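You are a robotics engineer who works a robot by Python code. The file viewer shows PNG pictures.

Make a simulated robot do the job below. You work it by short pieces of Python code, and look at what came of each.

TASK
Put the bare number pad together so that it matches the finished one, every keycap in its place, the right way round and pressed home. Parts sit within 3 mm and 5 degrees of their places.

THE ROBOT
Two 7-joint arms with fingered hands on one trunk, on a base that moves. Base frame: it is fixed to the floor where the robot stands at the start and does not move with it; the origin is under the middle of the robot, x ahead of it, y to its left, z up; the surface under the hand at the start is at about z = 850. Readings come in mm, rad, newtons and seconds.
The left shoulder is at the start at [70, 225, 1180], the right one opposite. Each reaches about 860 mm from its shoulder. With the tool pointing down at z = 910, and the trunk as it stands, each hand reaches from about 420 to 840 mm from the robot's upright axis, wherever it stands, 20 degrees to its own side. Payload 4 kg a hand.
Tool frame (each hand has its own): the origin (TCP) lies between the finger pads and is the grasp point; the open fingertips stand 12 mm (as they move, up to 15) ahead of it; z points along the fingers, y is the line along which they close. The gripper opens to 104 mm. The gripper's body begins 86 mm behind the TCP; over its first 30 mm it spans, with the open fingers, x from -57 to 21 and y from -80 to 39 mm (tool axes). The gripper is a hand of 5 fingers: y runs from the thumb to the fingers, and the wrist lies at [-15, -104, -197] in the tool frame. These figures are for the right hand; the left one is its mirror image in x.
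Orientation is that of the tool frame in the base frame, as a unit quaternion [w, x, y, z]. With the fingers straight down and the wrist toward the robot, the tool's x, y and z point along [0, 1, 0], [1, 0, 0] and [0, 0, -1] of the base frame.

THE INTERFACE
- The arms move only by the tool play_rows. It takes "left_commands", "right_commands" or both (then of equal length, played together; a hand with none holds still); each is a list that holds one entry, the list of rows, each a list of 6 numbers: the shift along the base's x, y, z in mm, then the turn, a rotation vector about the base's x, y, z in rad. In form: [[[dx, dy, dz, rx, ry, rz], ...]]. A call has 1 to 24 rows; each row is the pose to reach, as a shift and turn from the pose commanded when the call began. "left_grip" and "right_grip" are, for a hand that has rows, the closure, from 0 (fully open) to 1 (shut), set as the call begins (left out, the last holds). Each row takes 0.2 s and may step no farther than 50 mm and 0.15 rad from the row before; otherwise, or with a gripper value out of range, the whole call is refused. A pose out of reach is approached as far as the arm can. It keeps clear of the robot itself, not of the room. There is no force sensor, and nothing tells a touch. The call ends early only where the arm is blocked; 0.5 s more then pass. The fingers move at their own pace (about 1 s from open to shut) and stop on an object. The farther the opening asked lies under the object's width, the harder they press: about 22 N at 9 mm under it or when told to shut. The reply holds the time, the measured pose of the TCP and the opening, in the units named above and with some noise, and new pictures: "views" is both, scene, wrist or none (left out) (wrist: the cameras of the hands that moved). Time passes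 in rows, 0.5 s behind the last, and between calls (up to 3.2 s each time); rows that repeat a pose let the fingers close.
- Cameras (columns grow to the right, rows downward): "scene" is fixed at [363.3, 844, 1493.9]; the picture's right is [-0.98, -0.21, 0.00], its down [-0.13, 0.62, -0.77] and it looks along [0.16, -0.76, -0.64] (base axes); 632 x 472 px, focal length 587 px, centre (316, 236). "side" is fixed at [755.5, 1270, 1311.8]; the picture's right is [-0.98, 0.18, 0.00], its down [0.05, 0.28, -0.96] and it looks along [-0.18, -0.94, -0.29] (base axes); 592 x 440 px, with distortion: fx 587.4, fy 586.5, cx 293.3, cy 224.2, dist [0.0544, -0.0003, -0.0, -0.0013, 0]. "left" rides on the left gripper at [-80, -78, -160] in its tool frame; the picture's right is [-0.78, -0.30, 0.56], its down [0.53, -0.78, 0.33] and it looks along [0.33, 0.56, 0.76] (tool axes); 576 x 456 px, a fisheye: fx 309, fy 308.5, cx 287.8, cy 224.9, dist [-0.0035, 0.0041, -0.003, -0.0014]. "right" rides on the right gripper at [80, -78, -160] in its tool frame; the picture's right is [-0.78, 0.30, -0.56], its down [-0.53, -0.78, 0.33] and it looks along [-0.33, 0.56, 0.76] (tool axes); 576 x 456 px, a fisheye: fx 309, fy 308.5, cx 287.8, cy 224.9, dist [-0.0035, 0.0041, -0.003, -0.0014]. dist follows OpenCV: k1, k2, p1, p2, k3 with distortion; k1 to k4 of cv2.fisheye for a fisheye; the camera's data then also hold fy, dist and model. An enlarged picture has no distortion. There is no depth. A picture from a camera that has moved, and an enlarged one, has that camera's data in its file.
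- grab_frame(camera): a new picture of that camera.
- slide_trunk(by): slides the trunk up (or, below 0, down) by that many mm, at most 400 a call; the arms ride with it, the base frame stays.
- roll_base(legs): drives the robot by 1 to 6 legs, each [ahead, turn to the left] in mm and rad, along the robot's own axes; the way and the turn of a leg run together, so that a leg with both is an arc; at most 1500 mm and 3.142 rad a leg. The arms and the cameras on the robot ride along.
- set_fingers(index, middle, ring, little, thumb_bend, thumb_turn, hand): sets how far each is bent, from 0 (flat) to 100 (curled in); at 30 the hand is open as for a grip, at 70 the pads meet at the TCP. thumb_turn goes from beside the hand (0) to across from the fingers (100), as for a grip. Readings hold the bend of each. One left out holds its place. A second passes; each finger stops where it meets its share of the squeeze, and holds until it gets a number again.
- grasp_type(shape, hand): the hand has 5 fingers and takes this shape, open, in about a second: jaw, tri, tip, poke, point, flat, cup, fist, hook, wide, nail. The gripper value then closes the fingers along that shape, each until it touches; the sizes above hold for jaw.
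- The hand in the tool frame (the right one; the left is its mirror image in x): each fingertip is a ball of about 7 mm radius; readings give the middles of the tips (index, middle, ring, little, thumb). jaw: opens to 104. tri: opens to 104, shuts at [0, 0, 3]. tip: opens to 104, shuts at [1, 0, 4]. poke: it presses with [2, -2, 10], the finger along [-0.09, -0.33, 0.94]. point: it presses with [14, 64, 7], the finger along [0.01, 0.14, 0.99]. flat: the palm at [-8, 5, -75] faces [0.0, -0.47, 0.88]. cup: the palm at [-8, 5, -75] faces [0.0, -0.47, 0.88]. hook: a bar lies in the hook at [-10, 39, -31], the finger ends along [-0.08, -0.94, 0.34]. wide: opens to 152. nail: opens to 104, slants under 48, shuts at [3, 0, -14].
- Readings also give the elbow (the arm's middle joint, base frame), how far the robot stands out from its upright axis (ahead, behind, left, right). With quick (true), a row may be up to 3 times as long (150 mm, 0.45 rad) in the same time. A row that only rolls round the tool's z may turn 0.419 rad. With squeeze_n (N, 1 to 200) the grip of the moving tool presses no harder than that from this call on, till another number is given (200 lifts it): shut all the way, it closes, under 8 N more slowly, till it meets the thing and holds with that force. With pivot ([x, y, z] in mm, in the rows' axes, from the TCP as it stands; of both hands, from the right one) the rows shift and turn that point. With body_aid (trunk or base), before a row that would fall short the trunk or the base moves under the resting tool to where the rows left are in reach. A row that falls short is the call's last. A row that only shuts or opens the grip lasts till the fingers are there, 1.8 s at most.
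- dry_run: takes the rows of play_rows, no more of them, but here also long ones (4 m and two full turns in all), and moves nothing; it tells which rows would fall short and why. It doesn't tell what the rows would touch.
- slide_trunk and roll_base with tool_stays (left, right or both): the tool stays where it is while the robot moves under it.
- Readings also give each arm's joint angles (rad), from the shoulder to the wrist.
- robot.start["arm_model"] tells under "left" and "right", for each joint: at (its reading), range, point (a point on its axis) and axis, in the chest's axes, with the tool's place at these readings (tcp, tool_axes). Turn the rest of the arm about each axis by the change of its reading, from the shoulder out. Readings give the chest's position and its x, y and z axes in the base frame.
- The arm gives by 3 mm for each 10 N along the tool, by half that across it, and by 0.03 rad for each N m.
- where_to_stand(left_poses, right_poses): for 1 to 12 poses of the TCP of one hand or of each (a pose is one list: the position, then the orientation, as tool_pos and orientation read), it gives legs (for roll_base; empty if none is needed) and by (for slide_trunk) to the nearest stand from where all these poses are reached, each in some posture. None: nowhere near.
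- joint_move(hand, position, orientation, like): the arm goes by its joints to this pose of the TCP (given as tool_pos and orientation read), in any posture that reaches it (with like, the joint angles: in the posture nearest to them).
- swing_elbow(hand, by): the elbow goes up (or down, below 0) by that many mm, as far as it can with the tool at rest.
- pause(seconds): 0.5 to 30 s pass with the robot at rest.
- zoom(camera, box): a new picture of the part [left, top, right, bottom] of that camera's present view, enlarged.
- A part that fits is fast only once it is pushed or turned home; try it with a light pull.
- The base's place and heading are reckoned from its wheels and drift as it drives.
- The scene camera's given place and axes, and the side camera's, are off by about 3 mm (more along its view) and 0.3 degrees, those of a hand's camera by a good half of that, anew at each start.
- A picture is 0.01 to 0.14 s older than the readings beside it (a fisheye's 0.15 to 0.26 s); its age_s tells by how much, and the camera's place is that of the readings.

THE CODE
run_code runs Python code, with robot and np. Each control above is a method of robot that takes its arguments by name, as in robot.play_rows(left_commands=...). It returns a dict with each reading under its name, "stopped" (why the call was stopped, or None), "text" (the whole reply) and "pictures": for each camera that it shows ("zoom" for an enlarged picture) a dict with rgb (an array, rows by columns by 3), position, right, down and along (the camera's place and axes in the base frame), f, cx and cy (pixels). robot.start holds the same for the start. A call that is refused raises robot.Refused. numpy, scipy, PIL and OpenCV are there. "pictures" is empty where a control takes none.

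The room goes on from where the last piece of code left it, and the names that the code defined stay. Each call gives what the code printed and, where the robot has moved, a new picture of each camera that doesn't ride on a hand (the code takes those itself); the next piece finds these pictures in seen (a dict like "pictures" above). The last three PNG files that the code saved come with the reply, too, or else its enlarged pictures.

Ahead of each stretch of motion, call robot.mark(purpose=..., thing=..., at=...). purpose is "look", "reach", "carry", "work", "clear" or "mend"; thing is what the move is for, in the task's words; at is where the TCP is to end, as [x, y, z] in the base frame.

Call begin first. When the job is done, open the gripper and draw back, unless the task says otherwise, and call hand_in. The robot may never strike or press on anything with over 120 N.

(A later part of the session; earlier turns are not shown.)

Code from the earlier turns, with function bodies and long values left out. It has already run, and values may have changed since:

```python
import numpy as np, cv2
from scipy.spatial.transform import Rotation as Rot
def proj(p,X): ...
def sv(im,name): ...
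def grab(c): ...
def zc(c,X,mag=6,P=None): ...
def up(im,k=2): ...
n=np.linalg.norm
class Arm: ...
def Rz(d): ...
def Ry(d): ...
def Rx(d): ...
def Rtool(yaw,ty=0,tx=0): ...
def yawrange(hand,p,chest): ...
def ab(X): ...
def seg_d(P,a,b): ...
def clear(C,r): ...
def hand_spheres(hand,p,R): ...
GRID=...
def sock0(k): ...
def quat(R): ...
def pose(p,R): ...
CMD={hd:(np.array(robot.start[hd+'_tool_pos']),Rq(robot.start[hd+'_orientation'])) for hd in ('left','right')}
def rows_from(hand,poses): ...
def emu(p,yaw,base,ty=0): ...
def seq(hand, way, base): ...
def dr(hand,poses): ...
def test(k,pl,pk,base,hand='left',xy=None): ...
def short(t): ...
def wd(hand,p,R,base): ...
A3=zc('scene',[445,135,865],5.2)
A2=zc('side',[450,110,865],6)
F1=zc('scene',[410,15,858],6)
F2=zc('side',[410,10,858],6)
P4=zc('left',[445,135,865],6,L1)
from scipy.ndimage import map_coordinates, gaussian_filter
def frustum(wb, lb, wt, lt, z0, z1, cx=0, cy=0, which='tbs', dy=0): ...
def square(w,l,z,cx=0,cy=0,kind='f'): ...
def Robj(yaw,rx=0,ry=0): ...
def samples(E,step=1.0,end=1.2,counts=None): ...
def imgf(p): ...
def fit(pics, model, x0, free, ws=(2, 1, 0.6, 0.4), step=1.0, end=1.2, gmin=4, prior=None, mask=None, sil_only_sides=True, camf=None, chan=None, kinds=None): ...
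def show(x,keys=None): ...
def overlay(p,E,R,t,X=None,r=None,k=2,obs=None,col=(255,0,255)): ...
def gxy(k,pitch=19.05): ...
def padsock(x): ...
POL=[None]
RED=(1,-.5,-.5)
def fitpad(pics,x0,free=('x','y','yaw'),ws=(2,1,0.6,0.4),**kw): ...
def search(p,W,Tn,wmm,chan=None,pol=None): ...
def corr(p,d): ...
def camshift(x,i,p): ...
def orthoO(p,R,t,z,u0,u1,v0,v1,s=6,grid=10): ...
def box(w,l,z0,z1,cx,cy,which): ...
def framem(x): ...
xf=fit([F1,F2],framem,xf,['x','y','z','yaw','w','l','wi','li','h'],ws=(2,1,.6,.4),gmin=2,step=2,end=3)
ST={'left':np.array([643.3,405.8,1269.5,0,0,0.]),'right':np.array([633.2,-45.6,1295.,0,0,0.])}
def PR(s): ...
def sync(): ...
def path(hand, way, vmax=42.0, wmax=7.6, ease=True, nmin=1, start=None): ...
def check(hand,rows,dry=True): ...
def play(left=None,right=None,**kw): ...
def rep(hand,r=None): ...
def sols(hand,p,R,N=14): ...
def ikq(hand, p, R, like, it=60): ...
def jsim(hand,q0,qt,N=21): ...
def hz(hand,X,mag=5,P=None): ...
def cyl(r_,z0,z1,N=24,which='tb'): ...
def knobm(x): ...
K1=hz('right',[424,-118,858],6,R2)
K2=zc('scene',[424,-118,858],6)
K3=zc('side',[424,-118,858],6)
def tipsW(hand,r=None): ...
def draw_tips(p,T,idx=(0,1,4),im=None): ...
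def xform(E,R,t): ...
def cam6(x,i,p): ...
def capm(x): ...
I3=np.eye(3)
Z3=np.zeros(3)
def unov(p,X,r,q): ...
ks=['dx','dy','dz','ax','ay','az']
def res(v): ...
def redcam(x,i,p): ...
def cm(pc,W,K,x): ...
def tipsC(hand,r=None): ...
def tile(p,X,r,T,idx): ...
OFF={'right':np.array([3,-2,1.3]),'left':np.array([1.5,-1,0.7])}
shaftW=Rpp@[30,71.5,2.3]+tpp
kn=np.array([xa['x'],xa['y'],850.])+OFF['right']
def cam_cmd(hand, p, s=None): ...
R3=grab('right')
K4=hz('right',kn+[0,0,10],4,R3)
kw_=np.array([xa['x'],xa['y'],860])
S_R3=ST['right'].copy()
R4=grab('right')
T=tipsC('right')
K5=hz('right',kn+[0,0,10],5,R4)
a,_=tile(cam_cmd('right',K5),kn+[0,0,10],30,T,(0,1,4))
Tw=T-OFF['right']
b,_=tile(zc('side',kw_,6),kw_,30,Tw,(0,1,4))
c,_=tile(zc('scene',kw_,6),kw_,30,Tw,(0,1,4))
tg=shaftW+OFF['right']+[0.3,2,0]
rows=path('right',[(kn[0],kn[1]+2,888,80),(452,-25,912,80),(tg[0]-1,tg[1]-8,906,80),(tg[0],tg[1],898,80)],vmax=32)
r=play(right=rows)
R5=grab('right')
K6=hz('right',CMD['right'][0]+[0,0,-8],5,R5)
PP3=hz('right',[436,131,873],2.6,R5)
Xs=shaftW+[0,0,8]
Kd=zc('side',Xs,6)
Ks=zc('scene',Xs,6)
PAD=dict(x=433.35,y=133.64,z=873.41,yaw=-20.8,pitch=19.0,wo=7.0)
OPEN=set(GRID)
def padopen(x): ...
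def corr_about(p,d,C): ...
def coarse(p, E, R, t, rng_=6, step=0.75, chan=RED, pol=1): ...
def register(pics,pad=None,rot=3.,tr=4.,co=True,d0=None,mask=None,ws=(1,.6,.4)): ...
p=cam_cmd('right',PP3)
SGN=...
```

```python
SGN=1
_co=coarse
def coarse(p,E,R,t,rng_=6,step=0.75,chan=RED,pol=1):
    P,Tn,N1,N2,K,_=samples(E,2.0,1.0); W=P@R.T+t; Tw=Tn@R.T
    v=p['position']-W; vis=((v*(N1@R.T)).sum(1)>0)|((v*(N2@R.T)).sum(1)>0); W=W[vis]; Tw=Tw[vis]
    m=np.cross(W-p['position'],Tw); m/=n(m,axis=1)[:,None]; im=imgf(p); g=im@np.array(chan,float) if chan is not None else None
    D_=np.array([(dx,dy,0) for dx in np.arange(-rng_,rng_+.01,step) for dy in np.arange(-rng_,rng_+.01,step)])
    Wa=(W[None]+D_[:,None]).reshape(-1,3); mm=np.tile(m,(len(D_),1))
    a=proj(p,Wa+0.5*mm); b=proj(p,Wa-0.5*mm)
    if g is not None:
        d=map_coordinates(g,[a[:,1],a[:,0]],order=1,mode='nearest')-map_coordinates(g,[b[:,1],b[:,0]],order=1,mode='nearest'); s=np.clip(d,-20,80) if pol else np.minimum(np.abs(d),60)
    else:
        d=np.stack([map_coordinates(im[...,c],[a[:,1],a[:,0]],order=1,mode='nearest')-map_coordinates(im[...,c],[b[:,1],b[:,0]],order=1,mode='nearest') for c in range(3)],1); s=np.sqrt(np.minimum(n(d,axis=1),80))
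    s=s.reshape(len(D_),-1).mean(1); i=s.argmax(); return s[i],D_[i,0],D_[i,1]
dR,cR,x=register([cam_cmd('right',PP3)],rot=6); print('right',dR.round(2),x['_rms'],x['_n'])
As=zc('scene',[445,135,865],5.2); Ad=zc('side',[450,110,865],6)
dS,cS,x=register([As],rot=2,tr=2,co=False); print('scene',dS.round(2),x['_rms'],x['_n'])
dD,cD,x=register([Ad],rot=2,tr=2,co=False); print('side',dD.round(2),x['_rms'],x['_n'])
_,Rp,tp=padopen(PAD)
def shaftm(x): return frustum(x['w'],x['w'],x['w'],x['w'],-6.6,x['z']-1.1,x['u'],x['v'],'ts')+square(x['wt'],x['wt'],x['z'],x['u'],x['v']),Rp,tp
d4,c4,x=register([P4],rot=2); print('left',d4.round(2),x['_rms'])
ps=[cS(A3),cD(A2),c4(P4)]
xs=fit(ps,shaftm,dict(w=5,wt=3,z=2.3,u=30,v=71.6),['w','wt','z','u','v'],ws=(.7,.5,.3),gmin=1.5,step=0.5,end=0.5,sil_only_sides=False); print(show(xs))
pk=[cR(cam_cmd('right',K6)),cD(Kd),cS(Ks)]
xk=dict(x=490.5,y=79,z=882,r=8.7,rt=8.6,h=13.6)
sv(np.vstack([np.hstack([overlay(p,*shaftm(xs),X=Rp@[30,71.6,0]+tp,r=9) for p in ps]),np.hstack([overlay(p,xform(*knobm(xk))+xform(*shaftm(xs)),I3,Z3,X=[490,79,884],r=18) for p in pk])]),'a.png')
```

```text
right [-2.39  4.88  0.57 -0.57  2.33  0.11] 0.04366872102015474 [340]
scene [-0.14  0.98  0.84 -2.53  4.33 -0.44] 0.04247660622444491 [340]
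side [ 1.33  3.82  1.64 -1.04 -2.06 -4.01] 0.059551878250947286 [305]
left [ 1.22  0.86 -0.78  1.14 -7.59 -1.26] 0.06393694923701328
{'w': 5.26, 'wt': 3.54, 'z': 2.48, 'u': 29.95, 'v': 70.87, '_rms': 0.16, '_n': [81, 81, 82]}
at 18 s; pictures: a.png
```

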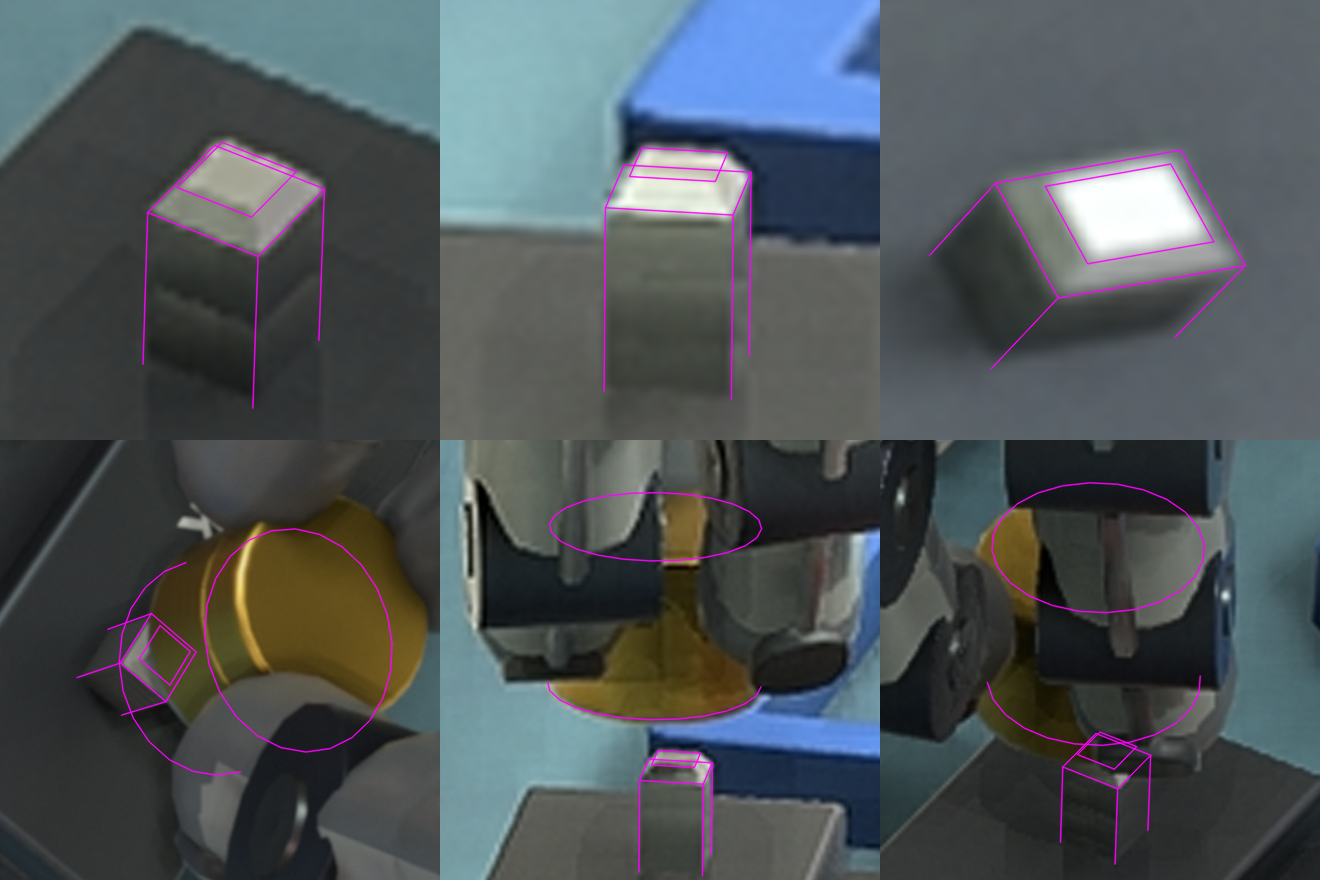

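```python
xk=dict(x=491.5,y=81.8,z=882.6,r=8.7,rt=8.6,h=13.6,rx=0,ry=0)
def yellow_mask(pc,W,K,x):
    uv=proj(pc,W); ctr=np.array([x['x'],x['y'],x['z']+x['h']/2]); ui=proj(pc,W+(ctr-W)*0.15); im=imgf(pc)
    c=np.stack([map_coordinates(im[...,k],[ui[:,1],ui[:,0]],order=1,mode='nearest') for k in range(3)],1)
    return (c[:,0]-c[:,2])>0.4*c[:,0]
xk=fit(pk,knobm,xk,['x','y','z','r','rt','rx','ry'],ws=(1.2,.8,.5,.3),gmin=1.0,step=0.5,end=0.4,mask=yellow_mask,prior=dict(rx=(0,1.5),ry=(0,1.5))); print(show(xk))
sv(np.hstack([overlay(p,xform(*knobm(xk))+xform(*shaftm(xs)),I3,Z3,X=[490,79,884],r=18,obs=o) for p,o in zip(pk,xk['_obs'])]),'a.png')
shW=Rp@[xs['u'],xs['v'],xs['z']]+tp; print(shW, shW-[xk['x'],xk['y'],xk['z']])
```

```text
{'x': 491.85, 'y': 81.61, 'z': 883.24, 'r': 8.62, 'rt': 8.02, 'h': 13.6, 'rx': -4.07, 'ry': -1.88, '_rms': 0.13, '_n': [43, 27, 20]}
[488.96046443  80.47446641 875.89465684] [-2.89358724 -1.13349057 -7.34549466]
at 18 s; pictures: a.png
```

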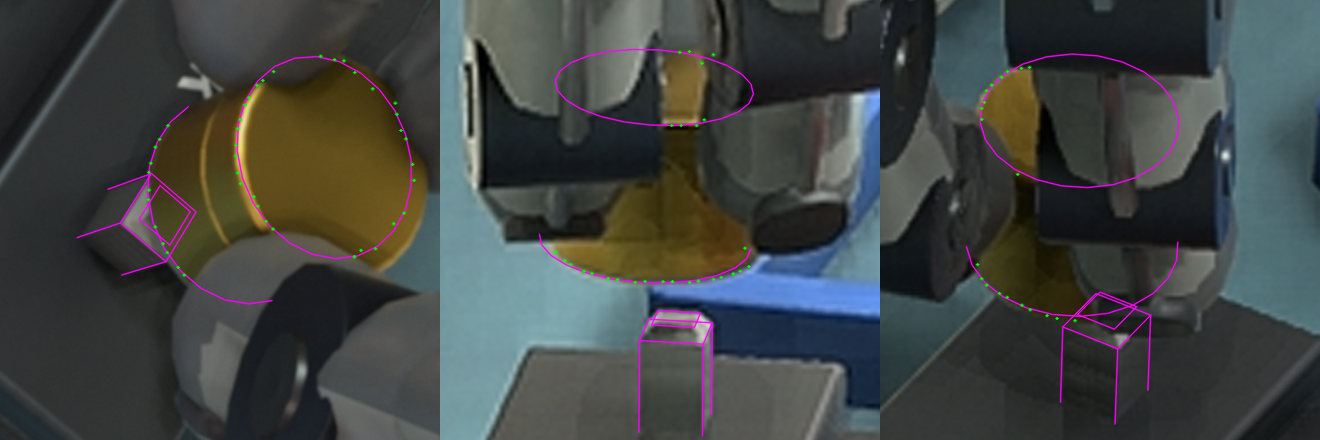

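```python
def sil_mask(pc,W,K,x):
    ctr=np.array([x['x'],x['y'],0]); o=W-ctr; o[:,2]=0; v=pc['position']-W; front=(o*v).sum(1)>0
    return np.where(K=='t',~front,front)&yellow_mask(pc,W,K,x)
xk=dict(x=492,y=81.3,z=883,r=8.7,rt=8.65,h=13.6,rx=0,ry=0)
POL[0]=1
for fr in (['x','y','z'],['x','y','z','rx','ry','r','rt']):
    xk=fit(pk,knobm,xk,fr,ws=(1.2,.8,.5,.3),gmin=1.5,step=0.5,end=0.4,mask=sil_mask,chan=(-.7,-.3,1),prior=dict(rx=(0,2),ry=(0,2),r=(8.7,.15),rt=(8.65,.15))); print(show(xk),shW-[xk['x'],xk['y'],xk['z']])
POL[0]=None
sv(np.hstack([overlay(p,xform(*knobm(xk))+xform(*shaftm(xs)),I3,Z3,X=[490,79,884],r=18,obs=o) for p,o in zip(pk,xk['_obs'])]),'a.png')
```

```text
{'x': 491.04, 'y': 82.47, 'z': 883.05, 'r': 8.7, 'rt': 8.65, 'h': 13.6, 'rx': 0.0, 'ry': 0.0, '_rms': 0.1, '_n': [15, 24, 20]} [-2.08114633 -1.99923103 -7.15891563]
{'x': 491.76, 'y': 82.62, 'z': 882.62, 'r': 8.04, 'rt': 8.87, 'h': 13.6, 'rx': 1.07, 'ry': -3.71, '_rms': 0.09, '_n': [22, 24, 20]} [-2.79729114 -2.14748642 -6.72905211]
at 18 s; pictures: a.png
```

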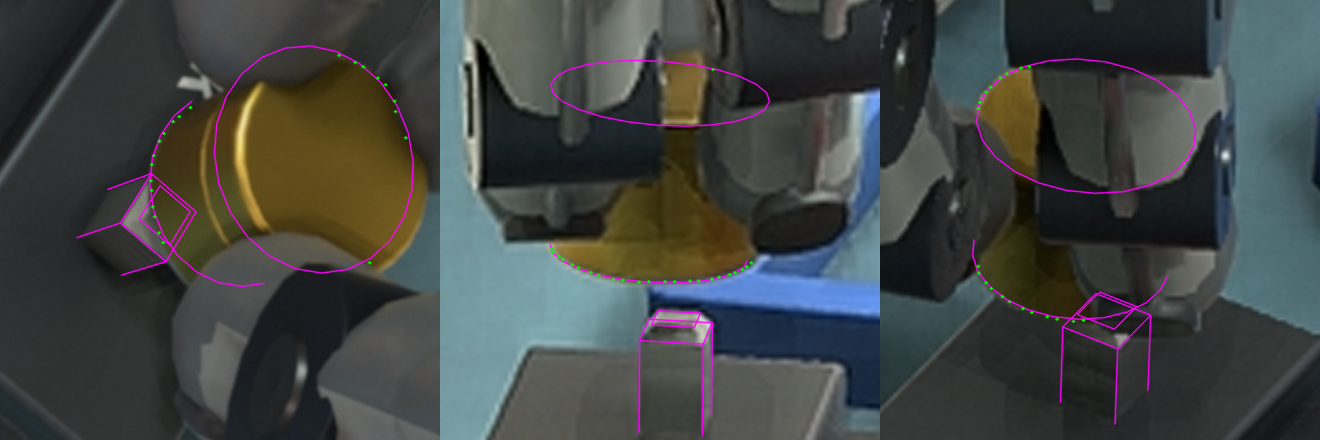

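```python
pa=corr_about(cam_cmd('right',K4,S_R3),dR,tp); pb=corr_about(cam_cmd('right',K1,np.array([412,-128,945,80,0,0.])),dR,tp)
def sil2(pc,W,K,x):
    ctr=np.array([x['x'],x['y'],0]); o=W-ctr; o[:,2]=0; v=pc['position']-W; front=(o*v).sum(1)>0
    return np.where(K=='t',~front,front)
x=dict(x=424.5,y=-118.5,z=850.5,r=8.7,rt=8.65,h=14.3)
POL[0]=1
for nm,p in (('K4',pa),('K1',pb),('scene',cS(K2)),('side',cD(K3))):
    s,dx,dy=coarse(p,*knobm(x),rng_=5,step=.5,chan=None); y=dict(x,x=x['x']+dx,y=x['y']+dy)
    y=fit([p],knobm,y,['x','y','r','rt','h'],ws=(1.2,.8,.5,.3),gmin=1.0,step=0.5,end=0.4,mask=sil2,chan=(-.7,-.3,1)); print(nm,show(y))
    if nm=='K4': o1=overlay(p,*knobm(y),X=[y['x'],y['y'],857],r=14,obs=y['_obs'][0]); yk=y
xk=dict(x=491.5,y=81.5,z=882.8,r=yk['r'],rt=yk['rt'],h=yk['h'],rx=0,ry=0)
for fr in (['x','y','z'],['x','y','z','rx','ry']):
    xk=fit(pk,knobm,xk,fr,ws=(1.2,.8,.5,.3),gmin=1.5,step=0.5,end=0.4,mask=sil_mask,chan=(-.7,-.3,1),prior=dict(rx=(0,2),ry=(0,2))); print(show(xk),shW-[xk['x'],xk['y'],xk['z']])
POL[0]=None
sv(np.hstack([o1]+[overlay(p,xform(*knobm(xk))+xform(*shaftm(xs)),I3,Z3,X=[490,79,884],r=18,obs=o) for p,o in zip(pk,xk['_obs'])]),'a.png')
```

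```text
K4 {'x': 425.66, 'y': -120.54, 'z': 850.5, 'r': 9.08, 'rt': 9.02, 'h': 13.53, '_rms': 0.03, '_n': [45]}
K1 {'x': 426.36, 'y': -121.51, 'z': 850.5, 'r': 9.11, 'rt': 8.97, 'h': 13.14, '_rms': 0.02, '_n': [46]}
scene {'x': 423.4, 'y': -120.98, 'z': 850.5, 'r': 8.66, 'rt': 8.68, 'h': 13.67, '_rms': 0.03, '_n': [46]}
side {'x': 423.07, 'y': -120.92, 'z': 850.5, 'r': 8.53, 'rt': 8.52, 'h': 13.76, '_rms': 0.03, '_n': [48]}
{'x': 490.7, 'y': 82.22, 'z': 883.07, 'r': 9.08, 'rt': 9.02, 'h': 13.53, 'rx': 0.0, 'ry': 0.0, '_rms': 0.09, '_n': [16, 34, 28]} [-1.73565981 -1.74309688 -7.17798464]
{'x': 490.67, 'y': 82.15, 'z': 883.11, 'r': 9.08, 'rt': 9.02, 'h': 13.53, 'rx': -0.63, 'ry': 0.18, '_rms': 0.09, '_n': [17, 34, 27]} [-1.70809021 -1.67949498 -7.21128937]
at 18 s; pictures: a.png
```

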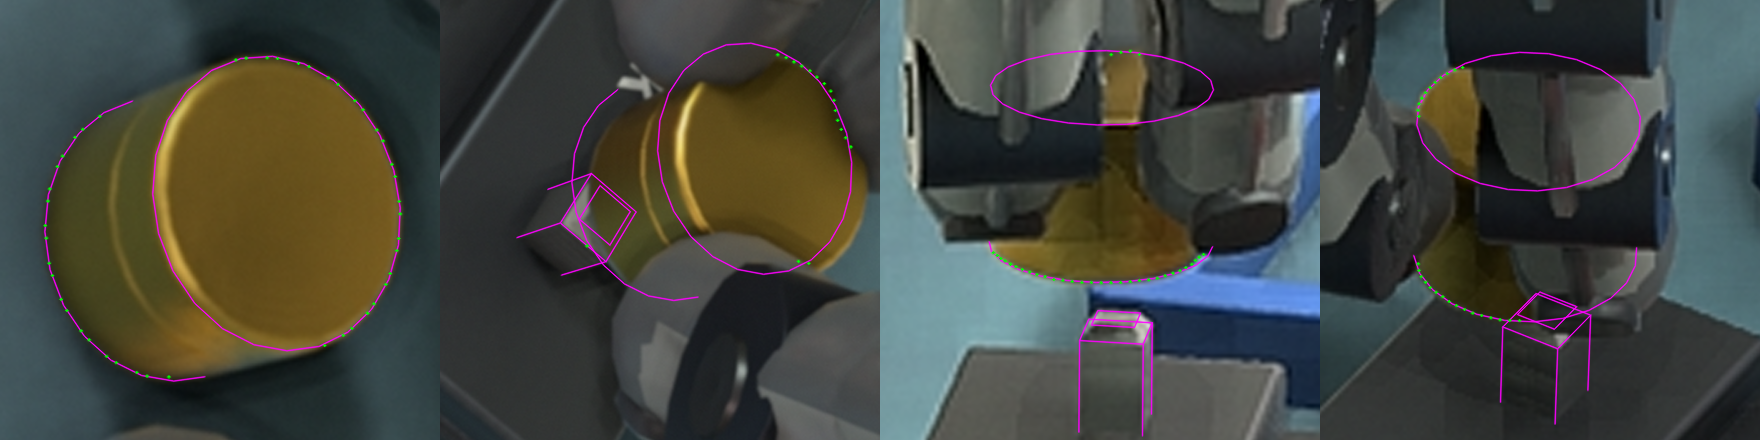

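```python
R5=grab('right'); K6b=hz('right',CMD['right'][0]+[0,0,-8],5,R5); PP3b=hz('right',[436,131,873],2.6,R5); print(K6['position'],K6b['position'],K6['age_s'],K6b['age_s'])
Kd=zc('side',Xs,6); Ks=zc('scene',Xs,6)
dR,cR,x=register([cam_cmd('right',PP3b)],rot=6); print('right',dR.round(2),x['_rms'],x['_n'])
pk=[cR(cam_cmd('right',K6b)),cD(Kd),cS(Ks)]
POL[0]=1
xk=dict(x=491,y=81.8,z=883,r=8.85,rt=8.8,h=13.6,rx=0,ry=0)
for fr in (['x','y','z'],['x','y','z','rx','ry']):
    xk=fit(pk,knobm,xk,fr,ws=(1.2,.8,.5,.3),gmin=1.5,step=0.5,end=0.4,mask=sil_mask,chan=(-.7,-.3,1),prior=dict(rx=(0,2),ry=(0,2))); print(show(xk),shW-[xk['x'],xk['y'],xk['z']])
POL[0]=None
sv(np.hstack([overlay(p,xform(*knobm(xk))+xform(*shaftm(xs)),I3,Z3,X=[490,79,884],r=18,obs=o) for p,o in zip(pk,xk['_obs'])]),'a.png')
sv(np.hstack([K6['rgb'],K6b['rgb']]),'b.png')
```

```text
[ 401.    16.5 1058.5] [ 401.    16.5 1058.5] 0.225 0.225
right [-2.39  4.88  0.57 -0.57  2.29  0.1 ] 0.04268365021213084 [340]
{'x': 490.9, 'y': 82.42, 'z': 883.09, 'r': 8.85, 'rt': 8.8, 'h': 13.6, 'rx': 0.0, 'ry': 0.0, '_rms': 0.1, '_n': [17, 37, 29]} [-1.93884993 -1.94727953 -7.19347503]
{'x': 491.03, 'y': 82.21, 'z': 883.17, 'r': 8.85, 'rt': 8.8, 'h': 13.6, 'rx': -1.59, 'ry': -0.64, '_rms': 0.08, '_n': [19, 37, 27]} [-2.06477577 -1.73700668 -7.27713646]
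at 18 s; pictures: a.png, b.png
```

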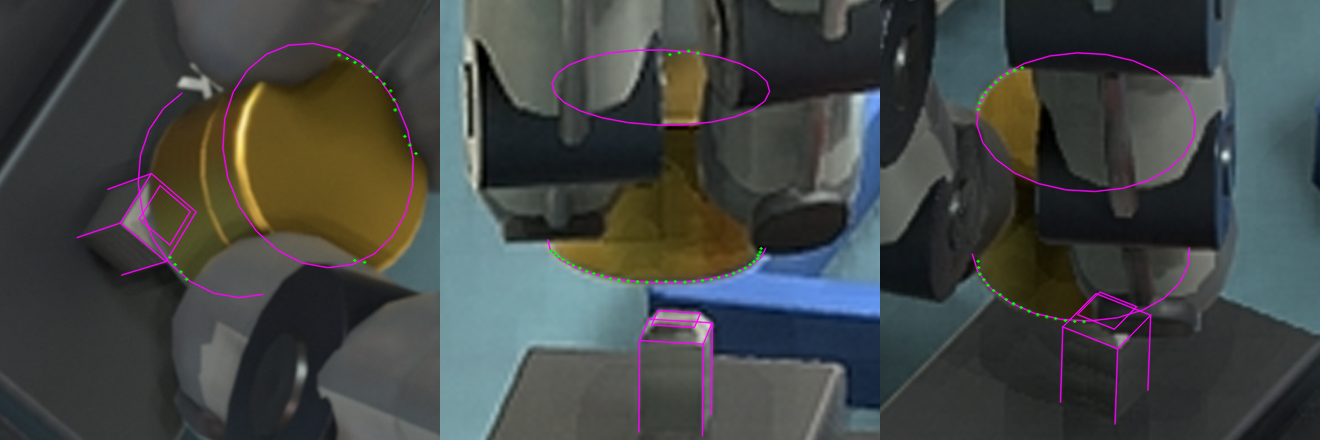

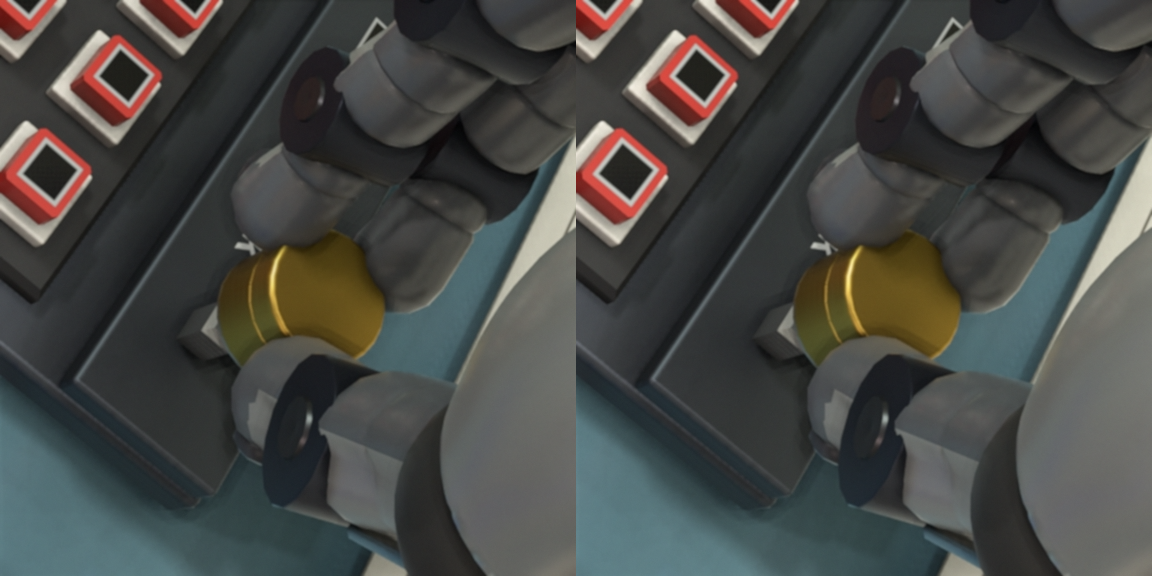

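```python
s=ST['right'].copy(); d=np.array([-2.0,-1.7,-5.5,0,0,0])
r=play(right=[s+d*[0.8,0.8,0.6,0,0,0],s+d,s+d]); rep('right')
def views_at(hand,X,mag=5):
    P=grab(hand); return cam_cmd(hand,hz(hand,X,mag,cam_cmd(hand,P))),cam_cmd(hand,hz(hand,np.array([PAD['x'],PAD['y'],PAD['z']])+OFF[hand],2.6,cam_cmd(hand,P))),zc('side',X,6),zc('scene',X,6)
Kh,Ph,Kd,Ks=views_at('right',shW+[0,0,8])
dR,cR,x=register([Ph],rot=6); print('right',dR.round(2),x['_rms'],x['_n'])
pk=[cR(Kh),cD(Kd),cS(Ks)]
def sil_mask2(pc,W,K,x):
    m=sil_mask(pc,W,K,x)
    if n(pc['position']-W[0])<400:
        T=tipsC('right')+dR[:3]*[1,0.4,1]
        for t in T[[0,1,4]]: m&=n(W-t,axis=1)>7.5
    return m
POL[0]=1
xk=dict(x=shW[0]+.3,y=shW[1],z=877.5,r=8.85,rt=8.8,h=13.6,rx=0,ry=0)
for fr in (['x','y','z'],['x','y','z','rx','ry']):
    xk=fit(pk,knobm,xk,fr,ws=(1.2,.8,.5,.3),gmin=1.5,step=0.5,end=0.4,mask=sil_mask2,chan=(-.7,-.3,1),prior=dict(rx=(0,2),ry=(0,2))); print(show(xk),shW-[xk['x'],xk['y'],xk['z']])
POL[0]=None
sv(np.hstack([overlay(p,xform(*knobm(xk))+xform(*shaftm(xs)),I3,Z3,X=[489,80,882],r=16,obs=o) for p,o in zip(pk,xk['_obs'])]),'a.png')
```

```text
t 18.6 right cmd [490.7  78.4 892.5  80.    0.    0. ] err [-0.4  1.3 -1.5] rot [ 0.11 -0.01  0.24] w 5.9 tips [9.5, 9.0, 5.3] [0.0, -15.4, 3.2] chest z 1381.8 q [1.054, 0.311, -1.986, 1.792, 0.565, -0.593, 0.553]
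right [-2.03  7.38 -2.31  2.51  0.49  0.  ] 0.03255064708575804 [340]
{'x': 489.21, 'y': 81.56, 'z': 876.89, 'r': 8.85, 'rt': 8.8, 'h': 13.6, 'rx': 0.0, 'ry': 0.0, '_rms': 0.19, '_n': [39, 33, 21]} [-0.25126218 -1.08968846 -0.99782795]
{'x': 489.57, 'y': 81.4, 'z': 876.83, 'r': 8.85, 'rt': 8.8, 'h': 13.6, 'rx': -0.99, 'ry': -2.7, '_rms': 0.13, '_n': [37, 32, 22]} [-0.61038866 -0.92508301 -0.93524961]
at 19 s; pictures: scene, side, a.png
```

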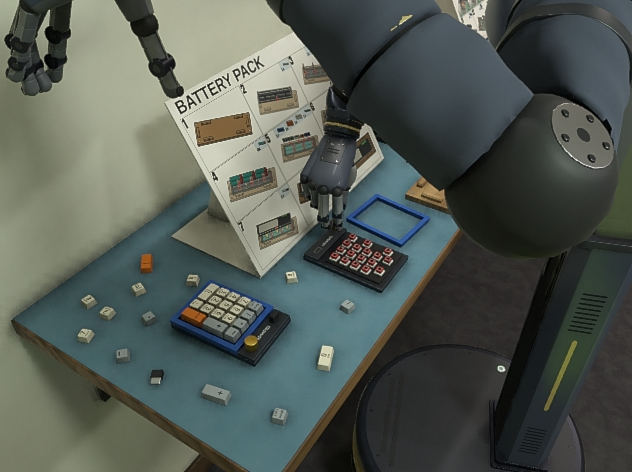

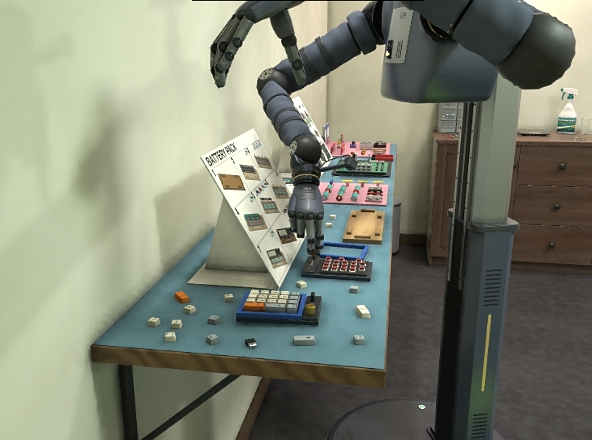

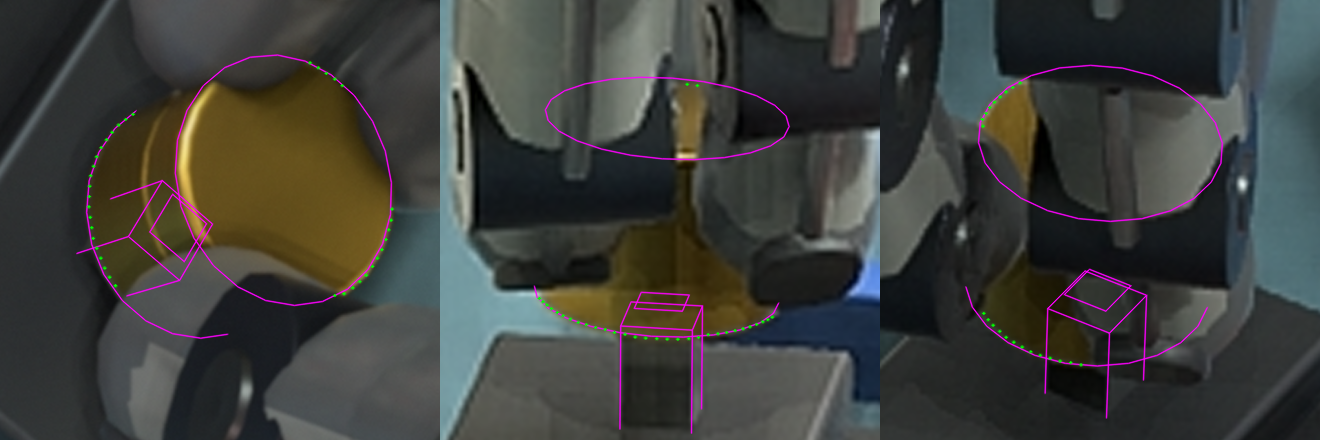

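```python
s=ST['right'].copy(); d=np.array([-0.45,-1.0,0,0,0,0]); dz=np.array([0,0,1.,0,0,0])
robot.mark(purpose='work',thing='knob',at=[float(v) for v in (s+d-10.5*dz)[:3]])
r=play(right=[s+d-0.3*dz,s+d-2.5*dz,s+d-5.5*dz,s+d-8.5*dz,s+d-10.5*dz,s+d-10.7*dz]); rep('right'); print(r['right_fingertips'])
Kh,Ph,Kd,Ks=views_at('right',shW+[0,0,0])
dR2,cR,x=register([Ph],rot=6); print('right',dR2.round(2),x['_rms'],x['_n'])
pk=[cR(Kh),cD(Kd),cS(Ks)]
xk2=dict(xk,x=shW[0],y=shW[1],z=867.1,rx=0,ry=0)
sv(np.hstack([overlay(p,*knobm(xk2),X=[489,80,875],r=20) for p in pk]),'a.png')
```

```text
t 20.1 right cmd [490.3  77.4 881.8  80.    0.    0. ] err [0.7 2.  0.8] rot [ 0.23 -0.02  0.02] w 6.7 tips [9.3, 8.4, 3.9] [0.0, -15.4, 3.2] chest z 1381.9 q [1.031, 0.311, -1.988, 1.768, 0.548, -0.578, 0.548]
[[9.3, 8.4, 3.9], [-7.6, 9.3, 3.5], [-24.9, -5.0, -65.5], [-37.6, -4.6, -71.3], [0.0, -15.4, 3.2]]
right [-2.08  7.28 -1.54  3.13 -0.41 -0.62] 0.030310922234527308 [340]
at 20 s; pictures: scene, side, a.png
```

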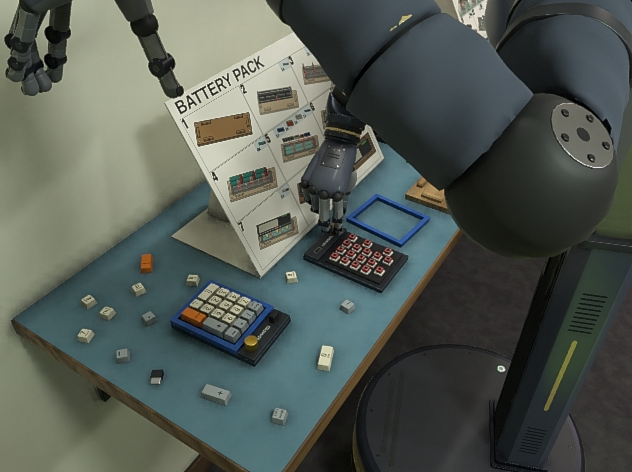

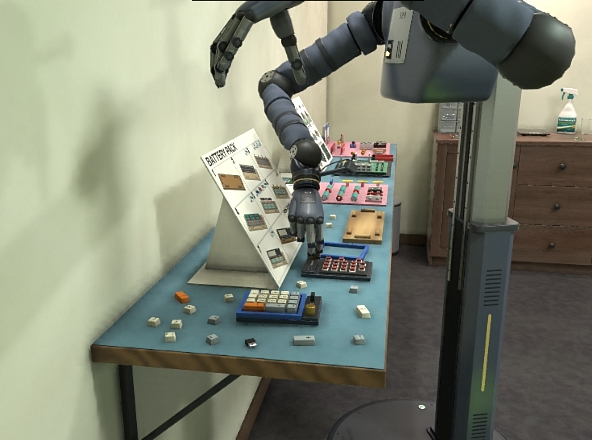

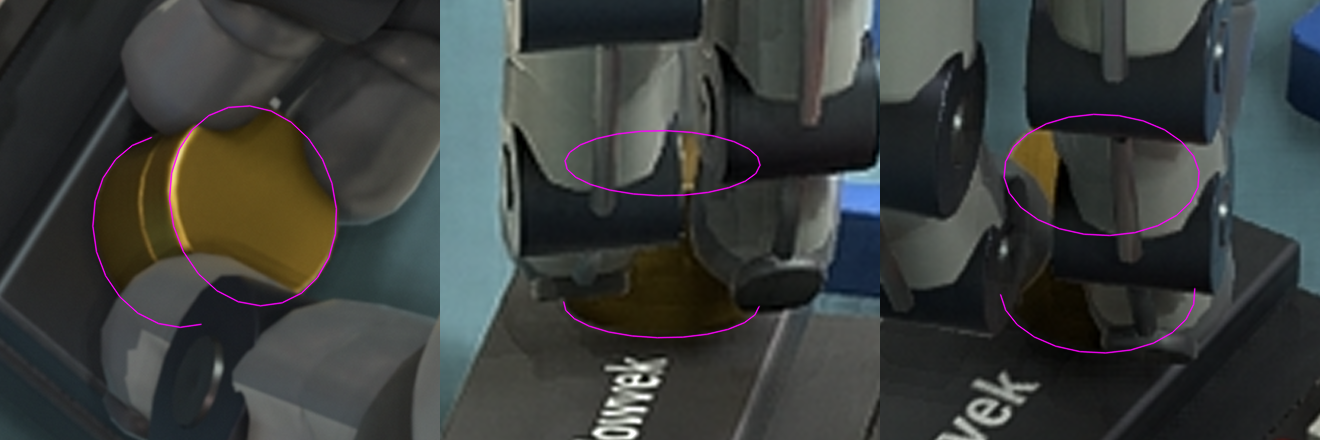

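```python
s=ST['right'].copy()
r=play(right=[s-2*dz,s-4*dz,s-4.2*dz]); rep('right'); print(r['right_fingertips'])
Kh,Ph,Kd,Ks=views_at('right',shW+[0,0,0])
dR2,cR,x=register([Ph],rot=6); print('right',dR2.round(2),x['_rms'],x['_n'])
pk=[cR(Kh),cD(Kd),cS(Ks)]
sv(np.hstack([overlay(p,*knobm(xk2),X=[489,80,875],r=20) for p in pk]),'a.png')
```

```text
t 20.9 right cmd [490.3  77.4 877.6  80.    0.    0. ] err [0.  0.7 2.6] rot [ 0.34 -0.03  0.13] w 6.1 tips [8.7, 9.2, 5.2] [0.0, -15.4, 3.2] chest z 1380.6 q [1.031, 0.311, -1.99, 1.761, 0.552, -0.567, 0.545]
[[8.7, 9.2, 5.2], [-7.6, 9.3, 3.5], [-24.9, -5.0, -65.5], [-37.6, -4.6, -71.3], [0.0, -15.4, 3.2]]
right [-1.76  7.21  2.12  5.84  0.61 -0.43] 0.0291135280307169 [340]
at 21 s; pictures: scene, side, a.png
```

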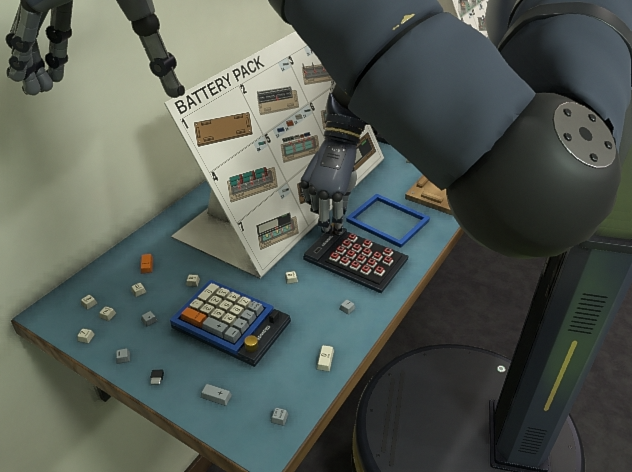

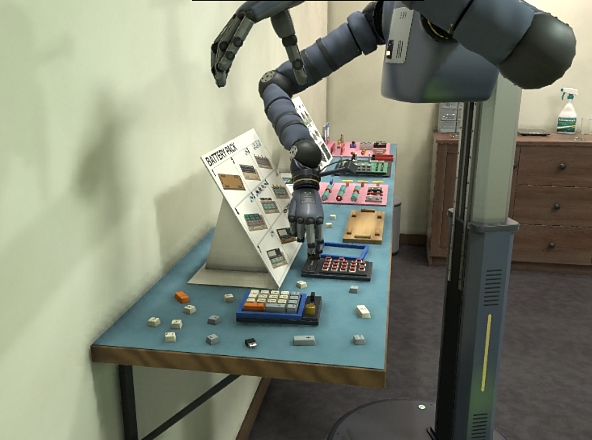

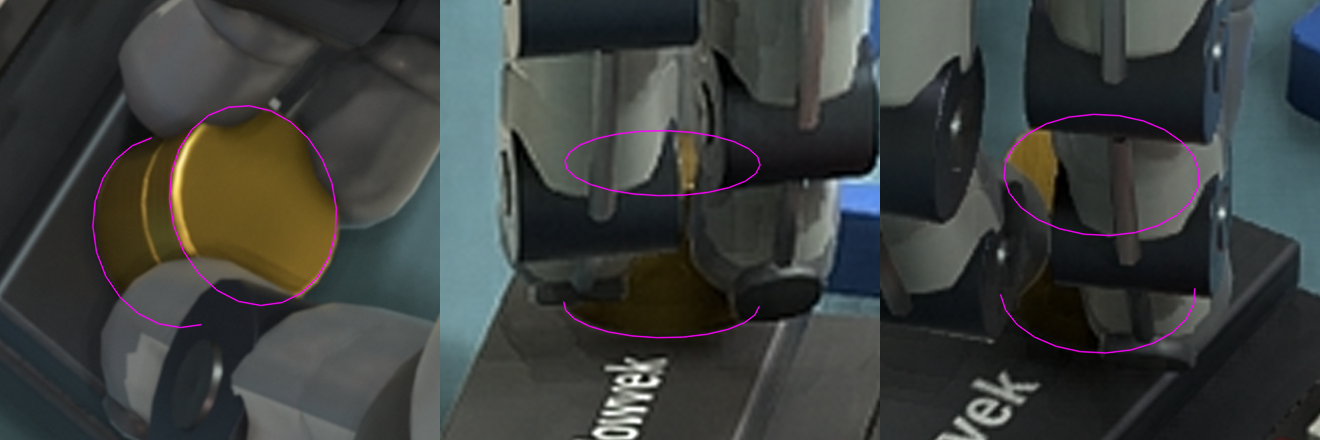

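```python
s=ST['right'].copy()
fr_=np.array([xf['x'],xf['y'],0])+OFF['right']*[0.8,1.2,0]; fy=xf['yaw']+90
fr_=fr_+Rtool(fy)@[0,0.85,0]
robot.mark(purpose='clear',thing='knob',at=[float(s[0]),float(s[1]),905.])
a=[s+3.5*dz,s+4.5*dz]
rows=path('right',[(s[0]-3,s[1]-3,903,79),(440,38,905,70),(fr_[0],fr_[1],880,fy,0,0.7)],vmax=24,start=a[-1])
rows=np.vstack([a,rows,rows[-1:]]); print(check('right',rows))
r=play(right=rows[:4],right_grip=0.0) if False else None
robot.mark(purpose='reach',thing='blue frame',at=[float(fr_[0]),float(fr_[1]),864.])
r=play(right=rows,right_grip=0.0); rep('right'); print(r['right_fingertips'])
R6=grab('right'); sv(up(R6['rgb']),'a.png')
```

```text
rows 11 sign 35 wall 216 wrist 358..437 | every row is in reach
t 23.1 right cmd [4.101e+02 1.140e+01 8.800e+02 6.290e+01 0.000e+00 7.000e-01] err [ 0.7 -0.1 -1.3] rot [-0.08  0.2   0.24] w 102.0 tips [9.1, 58.6, 3.1] [-0.4, -58.6, 2.6] chest z 1381.5 q [0.726, 0.548, -1.904, 2.073, 0.049, -0.908, 0.892]
[[9.1, 58.6, 3.1], [-8.4, 59.3, 3.4], [-24.3, -6.9, -55.1], [-36.3, -7.6, -62.6], [-0.4, -58.6, 2.6]]
at 23 s; pictures: scene, side, a.png
```

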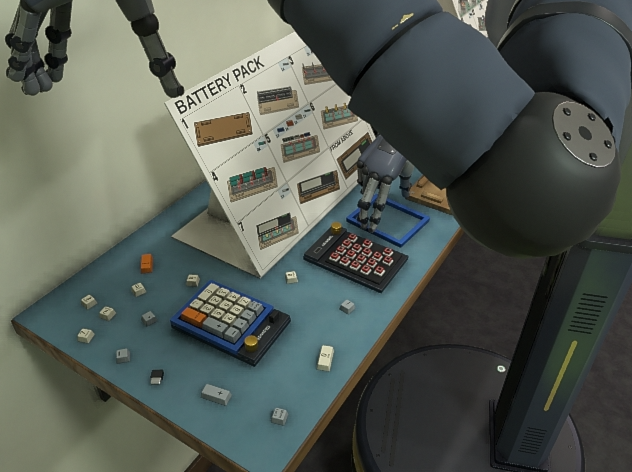

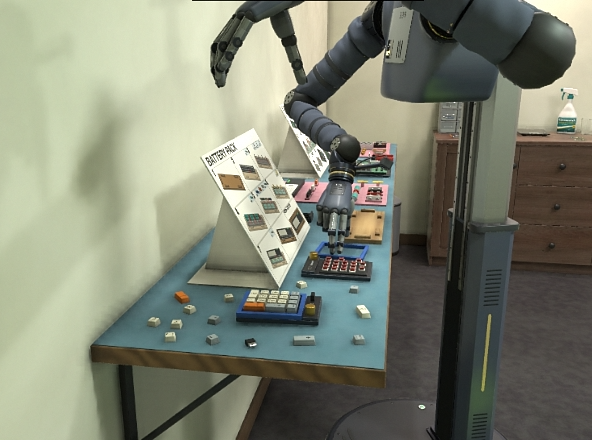

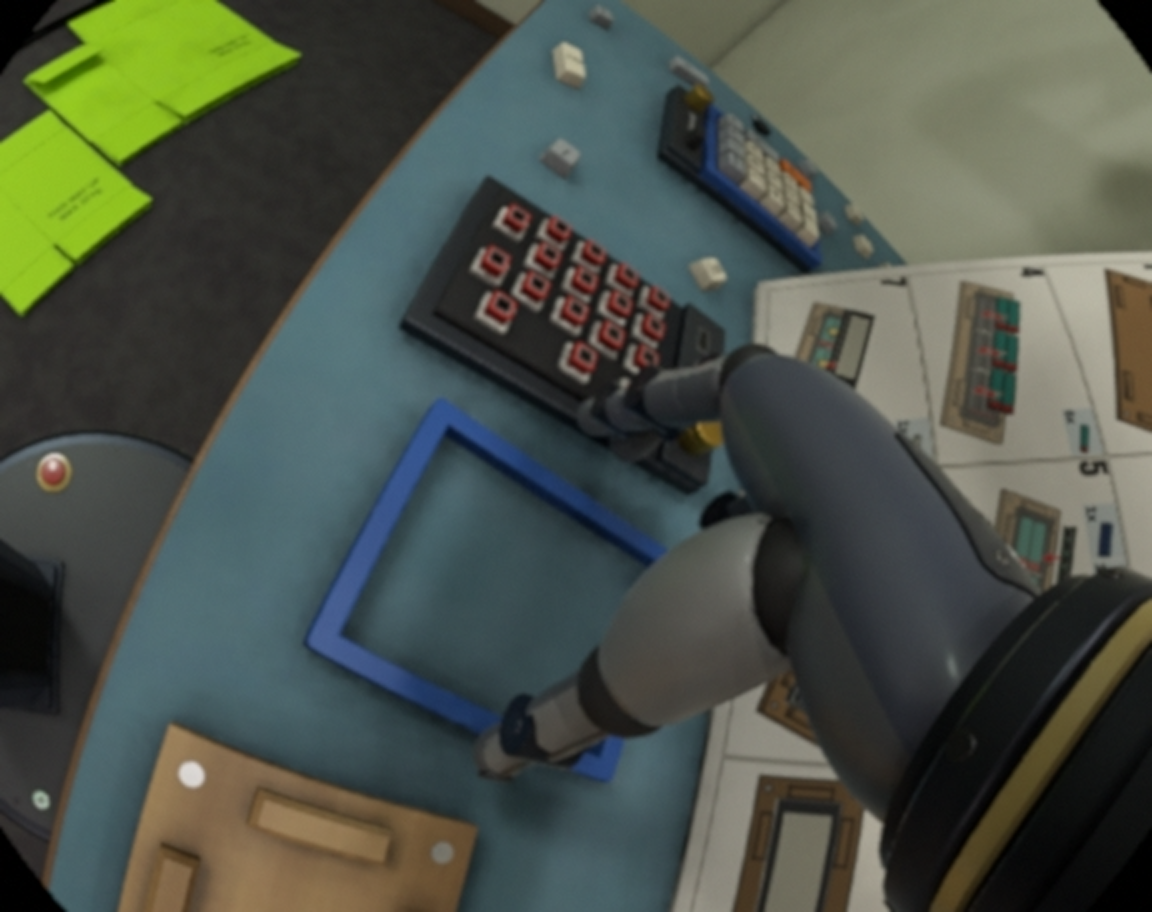

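```python
np.set_printoptions(suppress=True,linewidth=170)
def padnow(show_=True):
    As=zc('scene',[445,135,865],5.2); Ad=zc('side',[450,110,865],6); POL[0]=1
    x=fit([cS(As),cD(Ad)],padopen,dict(PAD),['x','y','yaw'],ws=(1.5,.8,.4),chan=RED,step=1.,end=1.,gmin=1.5); POL[0]=None
    if show_: print('pad',show(x))
    return x,cS(As),cD(Ad)
xp,As,Ad=padnow()
P=cam_cmd('right',R6)
Ph=cam_cmd('right',hz('right',[436,131,873],3.2,P)); Fh=cam_cmd('right',hz('right',[410,11,858],2.0,P))
dR3,cR,x=register([Ph],rot=6); print('right',dR3.round(2),x['_rms'],x['_n'])
BLU=(1,0,-1)
xq=fit([cR(Fh)],framem,dict(xf),['x','y','z','yaw'],ws=(2,1,.5),gmin=1.5,step=2,end=3); print(show(xq))
xq2=fit([cR(Fh),cS(F1),cD(F2)],framem,dict(xf),['x','y','z','yaw','w','l','wi','li','h'],ws=(2,1,.5),gmin=1.5,step=2,end=3); print(show(xq2))
T=tipsC('right')-OFF['right']
tl_=[]
for i in (0,4):
    tl_.append(tile(cR(cam_cmd('right',hz('right',T[i],6,P))),T[i],18,T,(0,1,4))[0])
tl_.append(tile(cS(zc('scene',T[0],6)),T[0],22,T,(0,1))[0]); tl_.append(tile(cD(zc('side',T[0],6)),T[0],22,T,(0,1))[0])
tl_.append(tile(cS(zc('scene',T[4],6)),T[4],22,T,(4,))[0]); tl_.append(overlay(Ad,*knobm(xk2),X=[489,80,875],r=16))
sv(np.vstack([np.hstack(tl_[:3]),np.hstack(tl_[3:])]),'a.png')
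_,Rf,tf=framem(xq2); print((T-tf)@Rf)
```

```text
pad {'x': 433.35, 'y': 133.64, 'z': 873.41, 'yaw': -20.8, 'pitch': 19.0, 'wo': 7.0, '_rms': 0.05, '_n': [340, 308]}
right [-7.53 -7.65  0.82 10.78 -1.71 13.48] 0.07123710887244605 [188]
{'x': 409.68, 'y': 12.57, 'z': 848.41, 'yaw': -26.69, 'w': 95.06, 'l': 115.39, 'wi': 80.21, 'li': 99.65, 'h': 8.41, '_rms': 0.11, '_n': [158]}
{'x': 407.07, 'y': 12.43, 'z': 851.0, 'yaw': -26.96, 'w': 95.69, 'l': 115.46, 'wi': 80.54, 'li': 99.74, 'h': 8.45, '_rms': 0.06, '_n': [115, 458, 437]}
[[-59.43947213  -9.42208011  23.88425564]
 [-60.10527834   8.0791059   23.57572612]
 [  5.40267635  23.86505097  82.8801257 ]
 [  6.03189309  35.86397341  90.38811788]
 [ 57.76203879  -0.12616666  25.81605082]]
at 23 s; pictures: a.png
```

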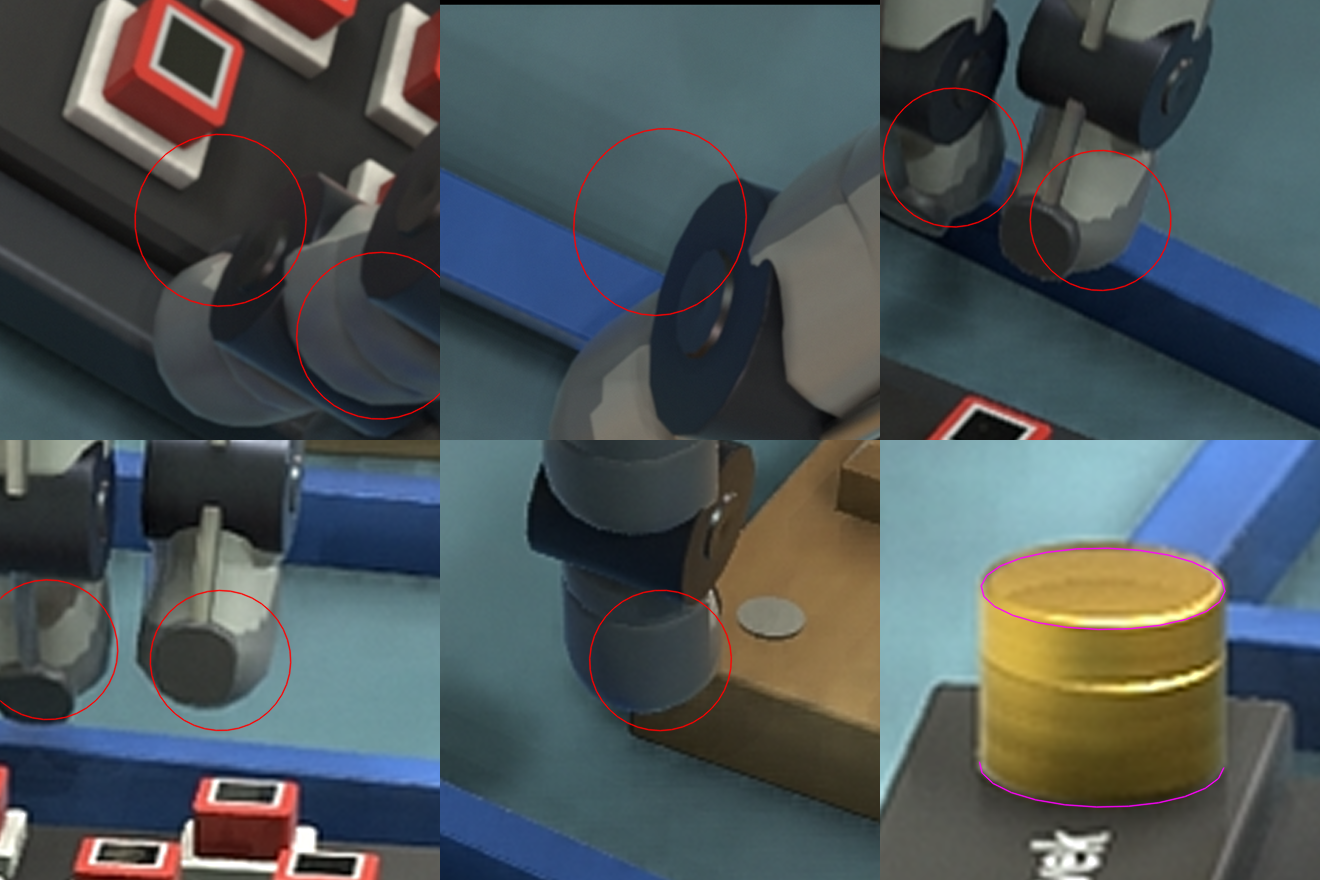

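```python
dR3,cR,x=register([Ph],rot=4,d0=[-1,5,-1,0,0,0]); print('right',dR3.round(2),x['_rms'],x['_n'])
xq=fit([cR(Fh)],framem,dict(xf),['x','y','z','yaw'],ws=(2,1,.5),gmin=1.5,step=2,end=3); print(show(xq))
T=tipsC('right')-[1,-0.5,-0.7]
tl_=[];qs=[]
for p,i in [(cR(cam_cmd('right',hz('right',T[0],6,P))),0),(cS(zc('scene',T[0],6)),0),(cD(zc('side',T[0],6)),0),(cR(cam_cmd('right',hz('right',T[4],6,P))),4),(cS(zc('scene',T[4],6)),4)]:
    a,q=tile(p,T[i],16,T,(0,1,4)); tl_.append(a); qs.append(q)
tl_.append(overlay(cR(Ph),*padopen(PAD),X=[433,133,873],r=55))
sv(np.vstack([np.hstack(tl_[:3]),np.hstack(tl_[3:])]),'a.png')
```

```text
right [-0.69 10.27  0.73  2.59  0.89  9.1 ] 0.06486966068461249 [319]
{'x': 406.72, 'y': 13.11, 'z': 852.27, 'yaw': -26.94, 'w': 95.06, 'l': 115.39, 'wi': 80.21, 'li': 99.65, 'h': 8.41, '_rms': 0.09, '_n': [288]}
at 23 s; pictures: a.png
```

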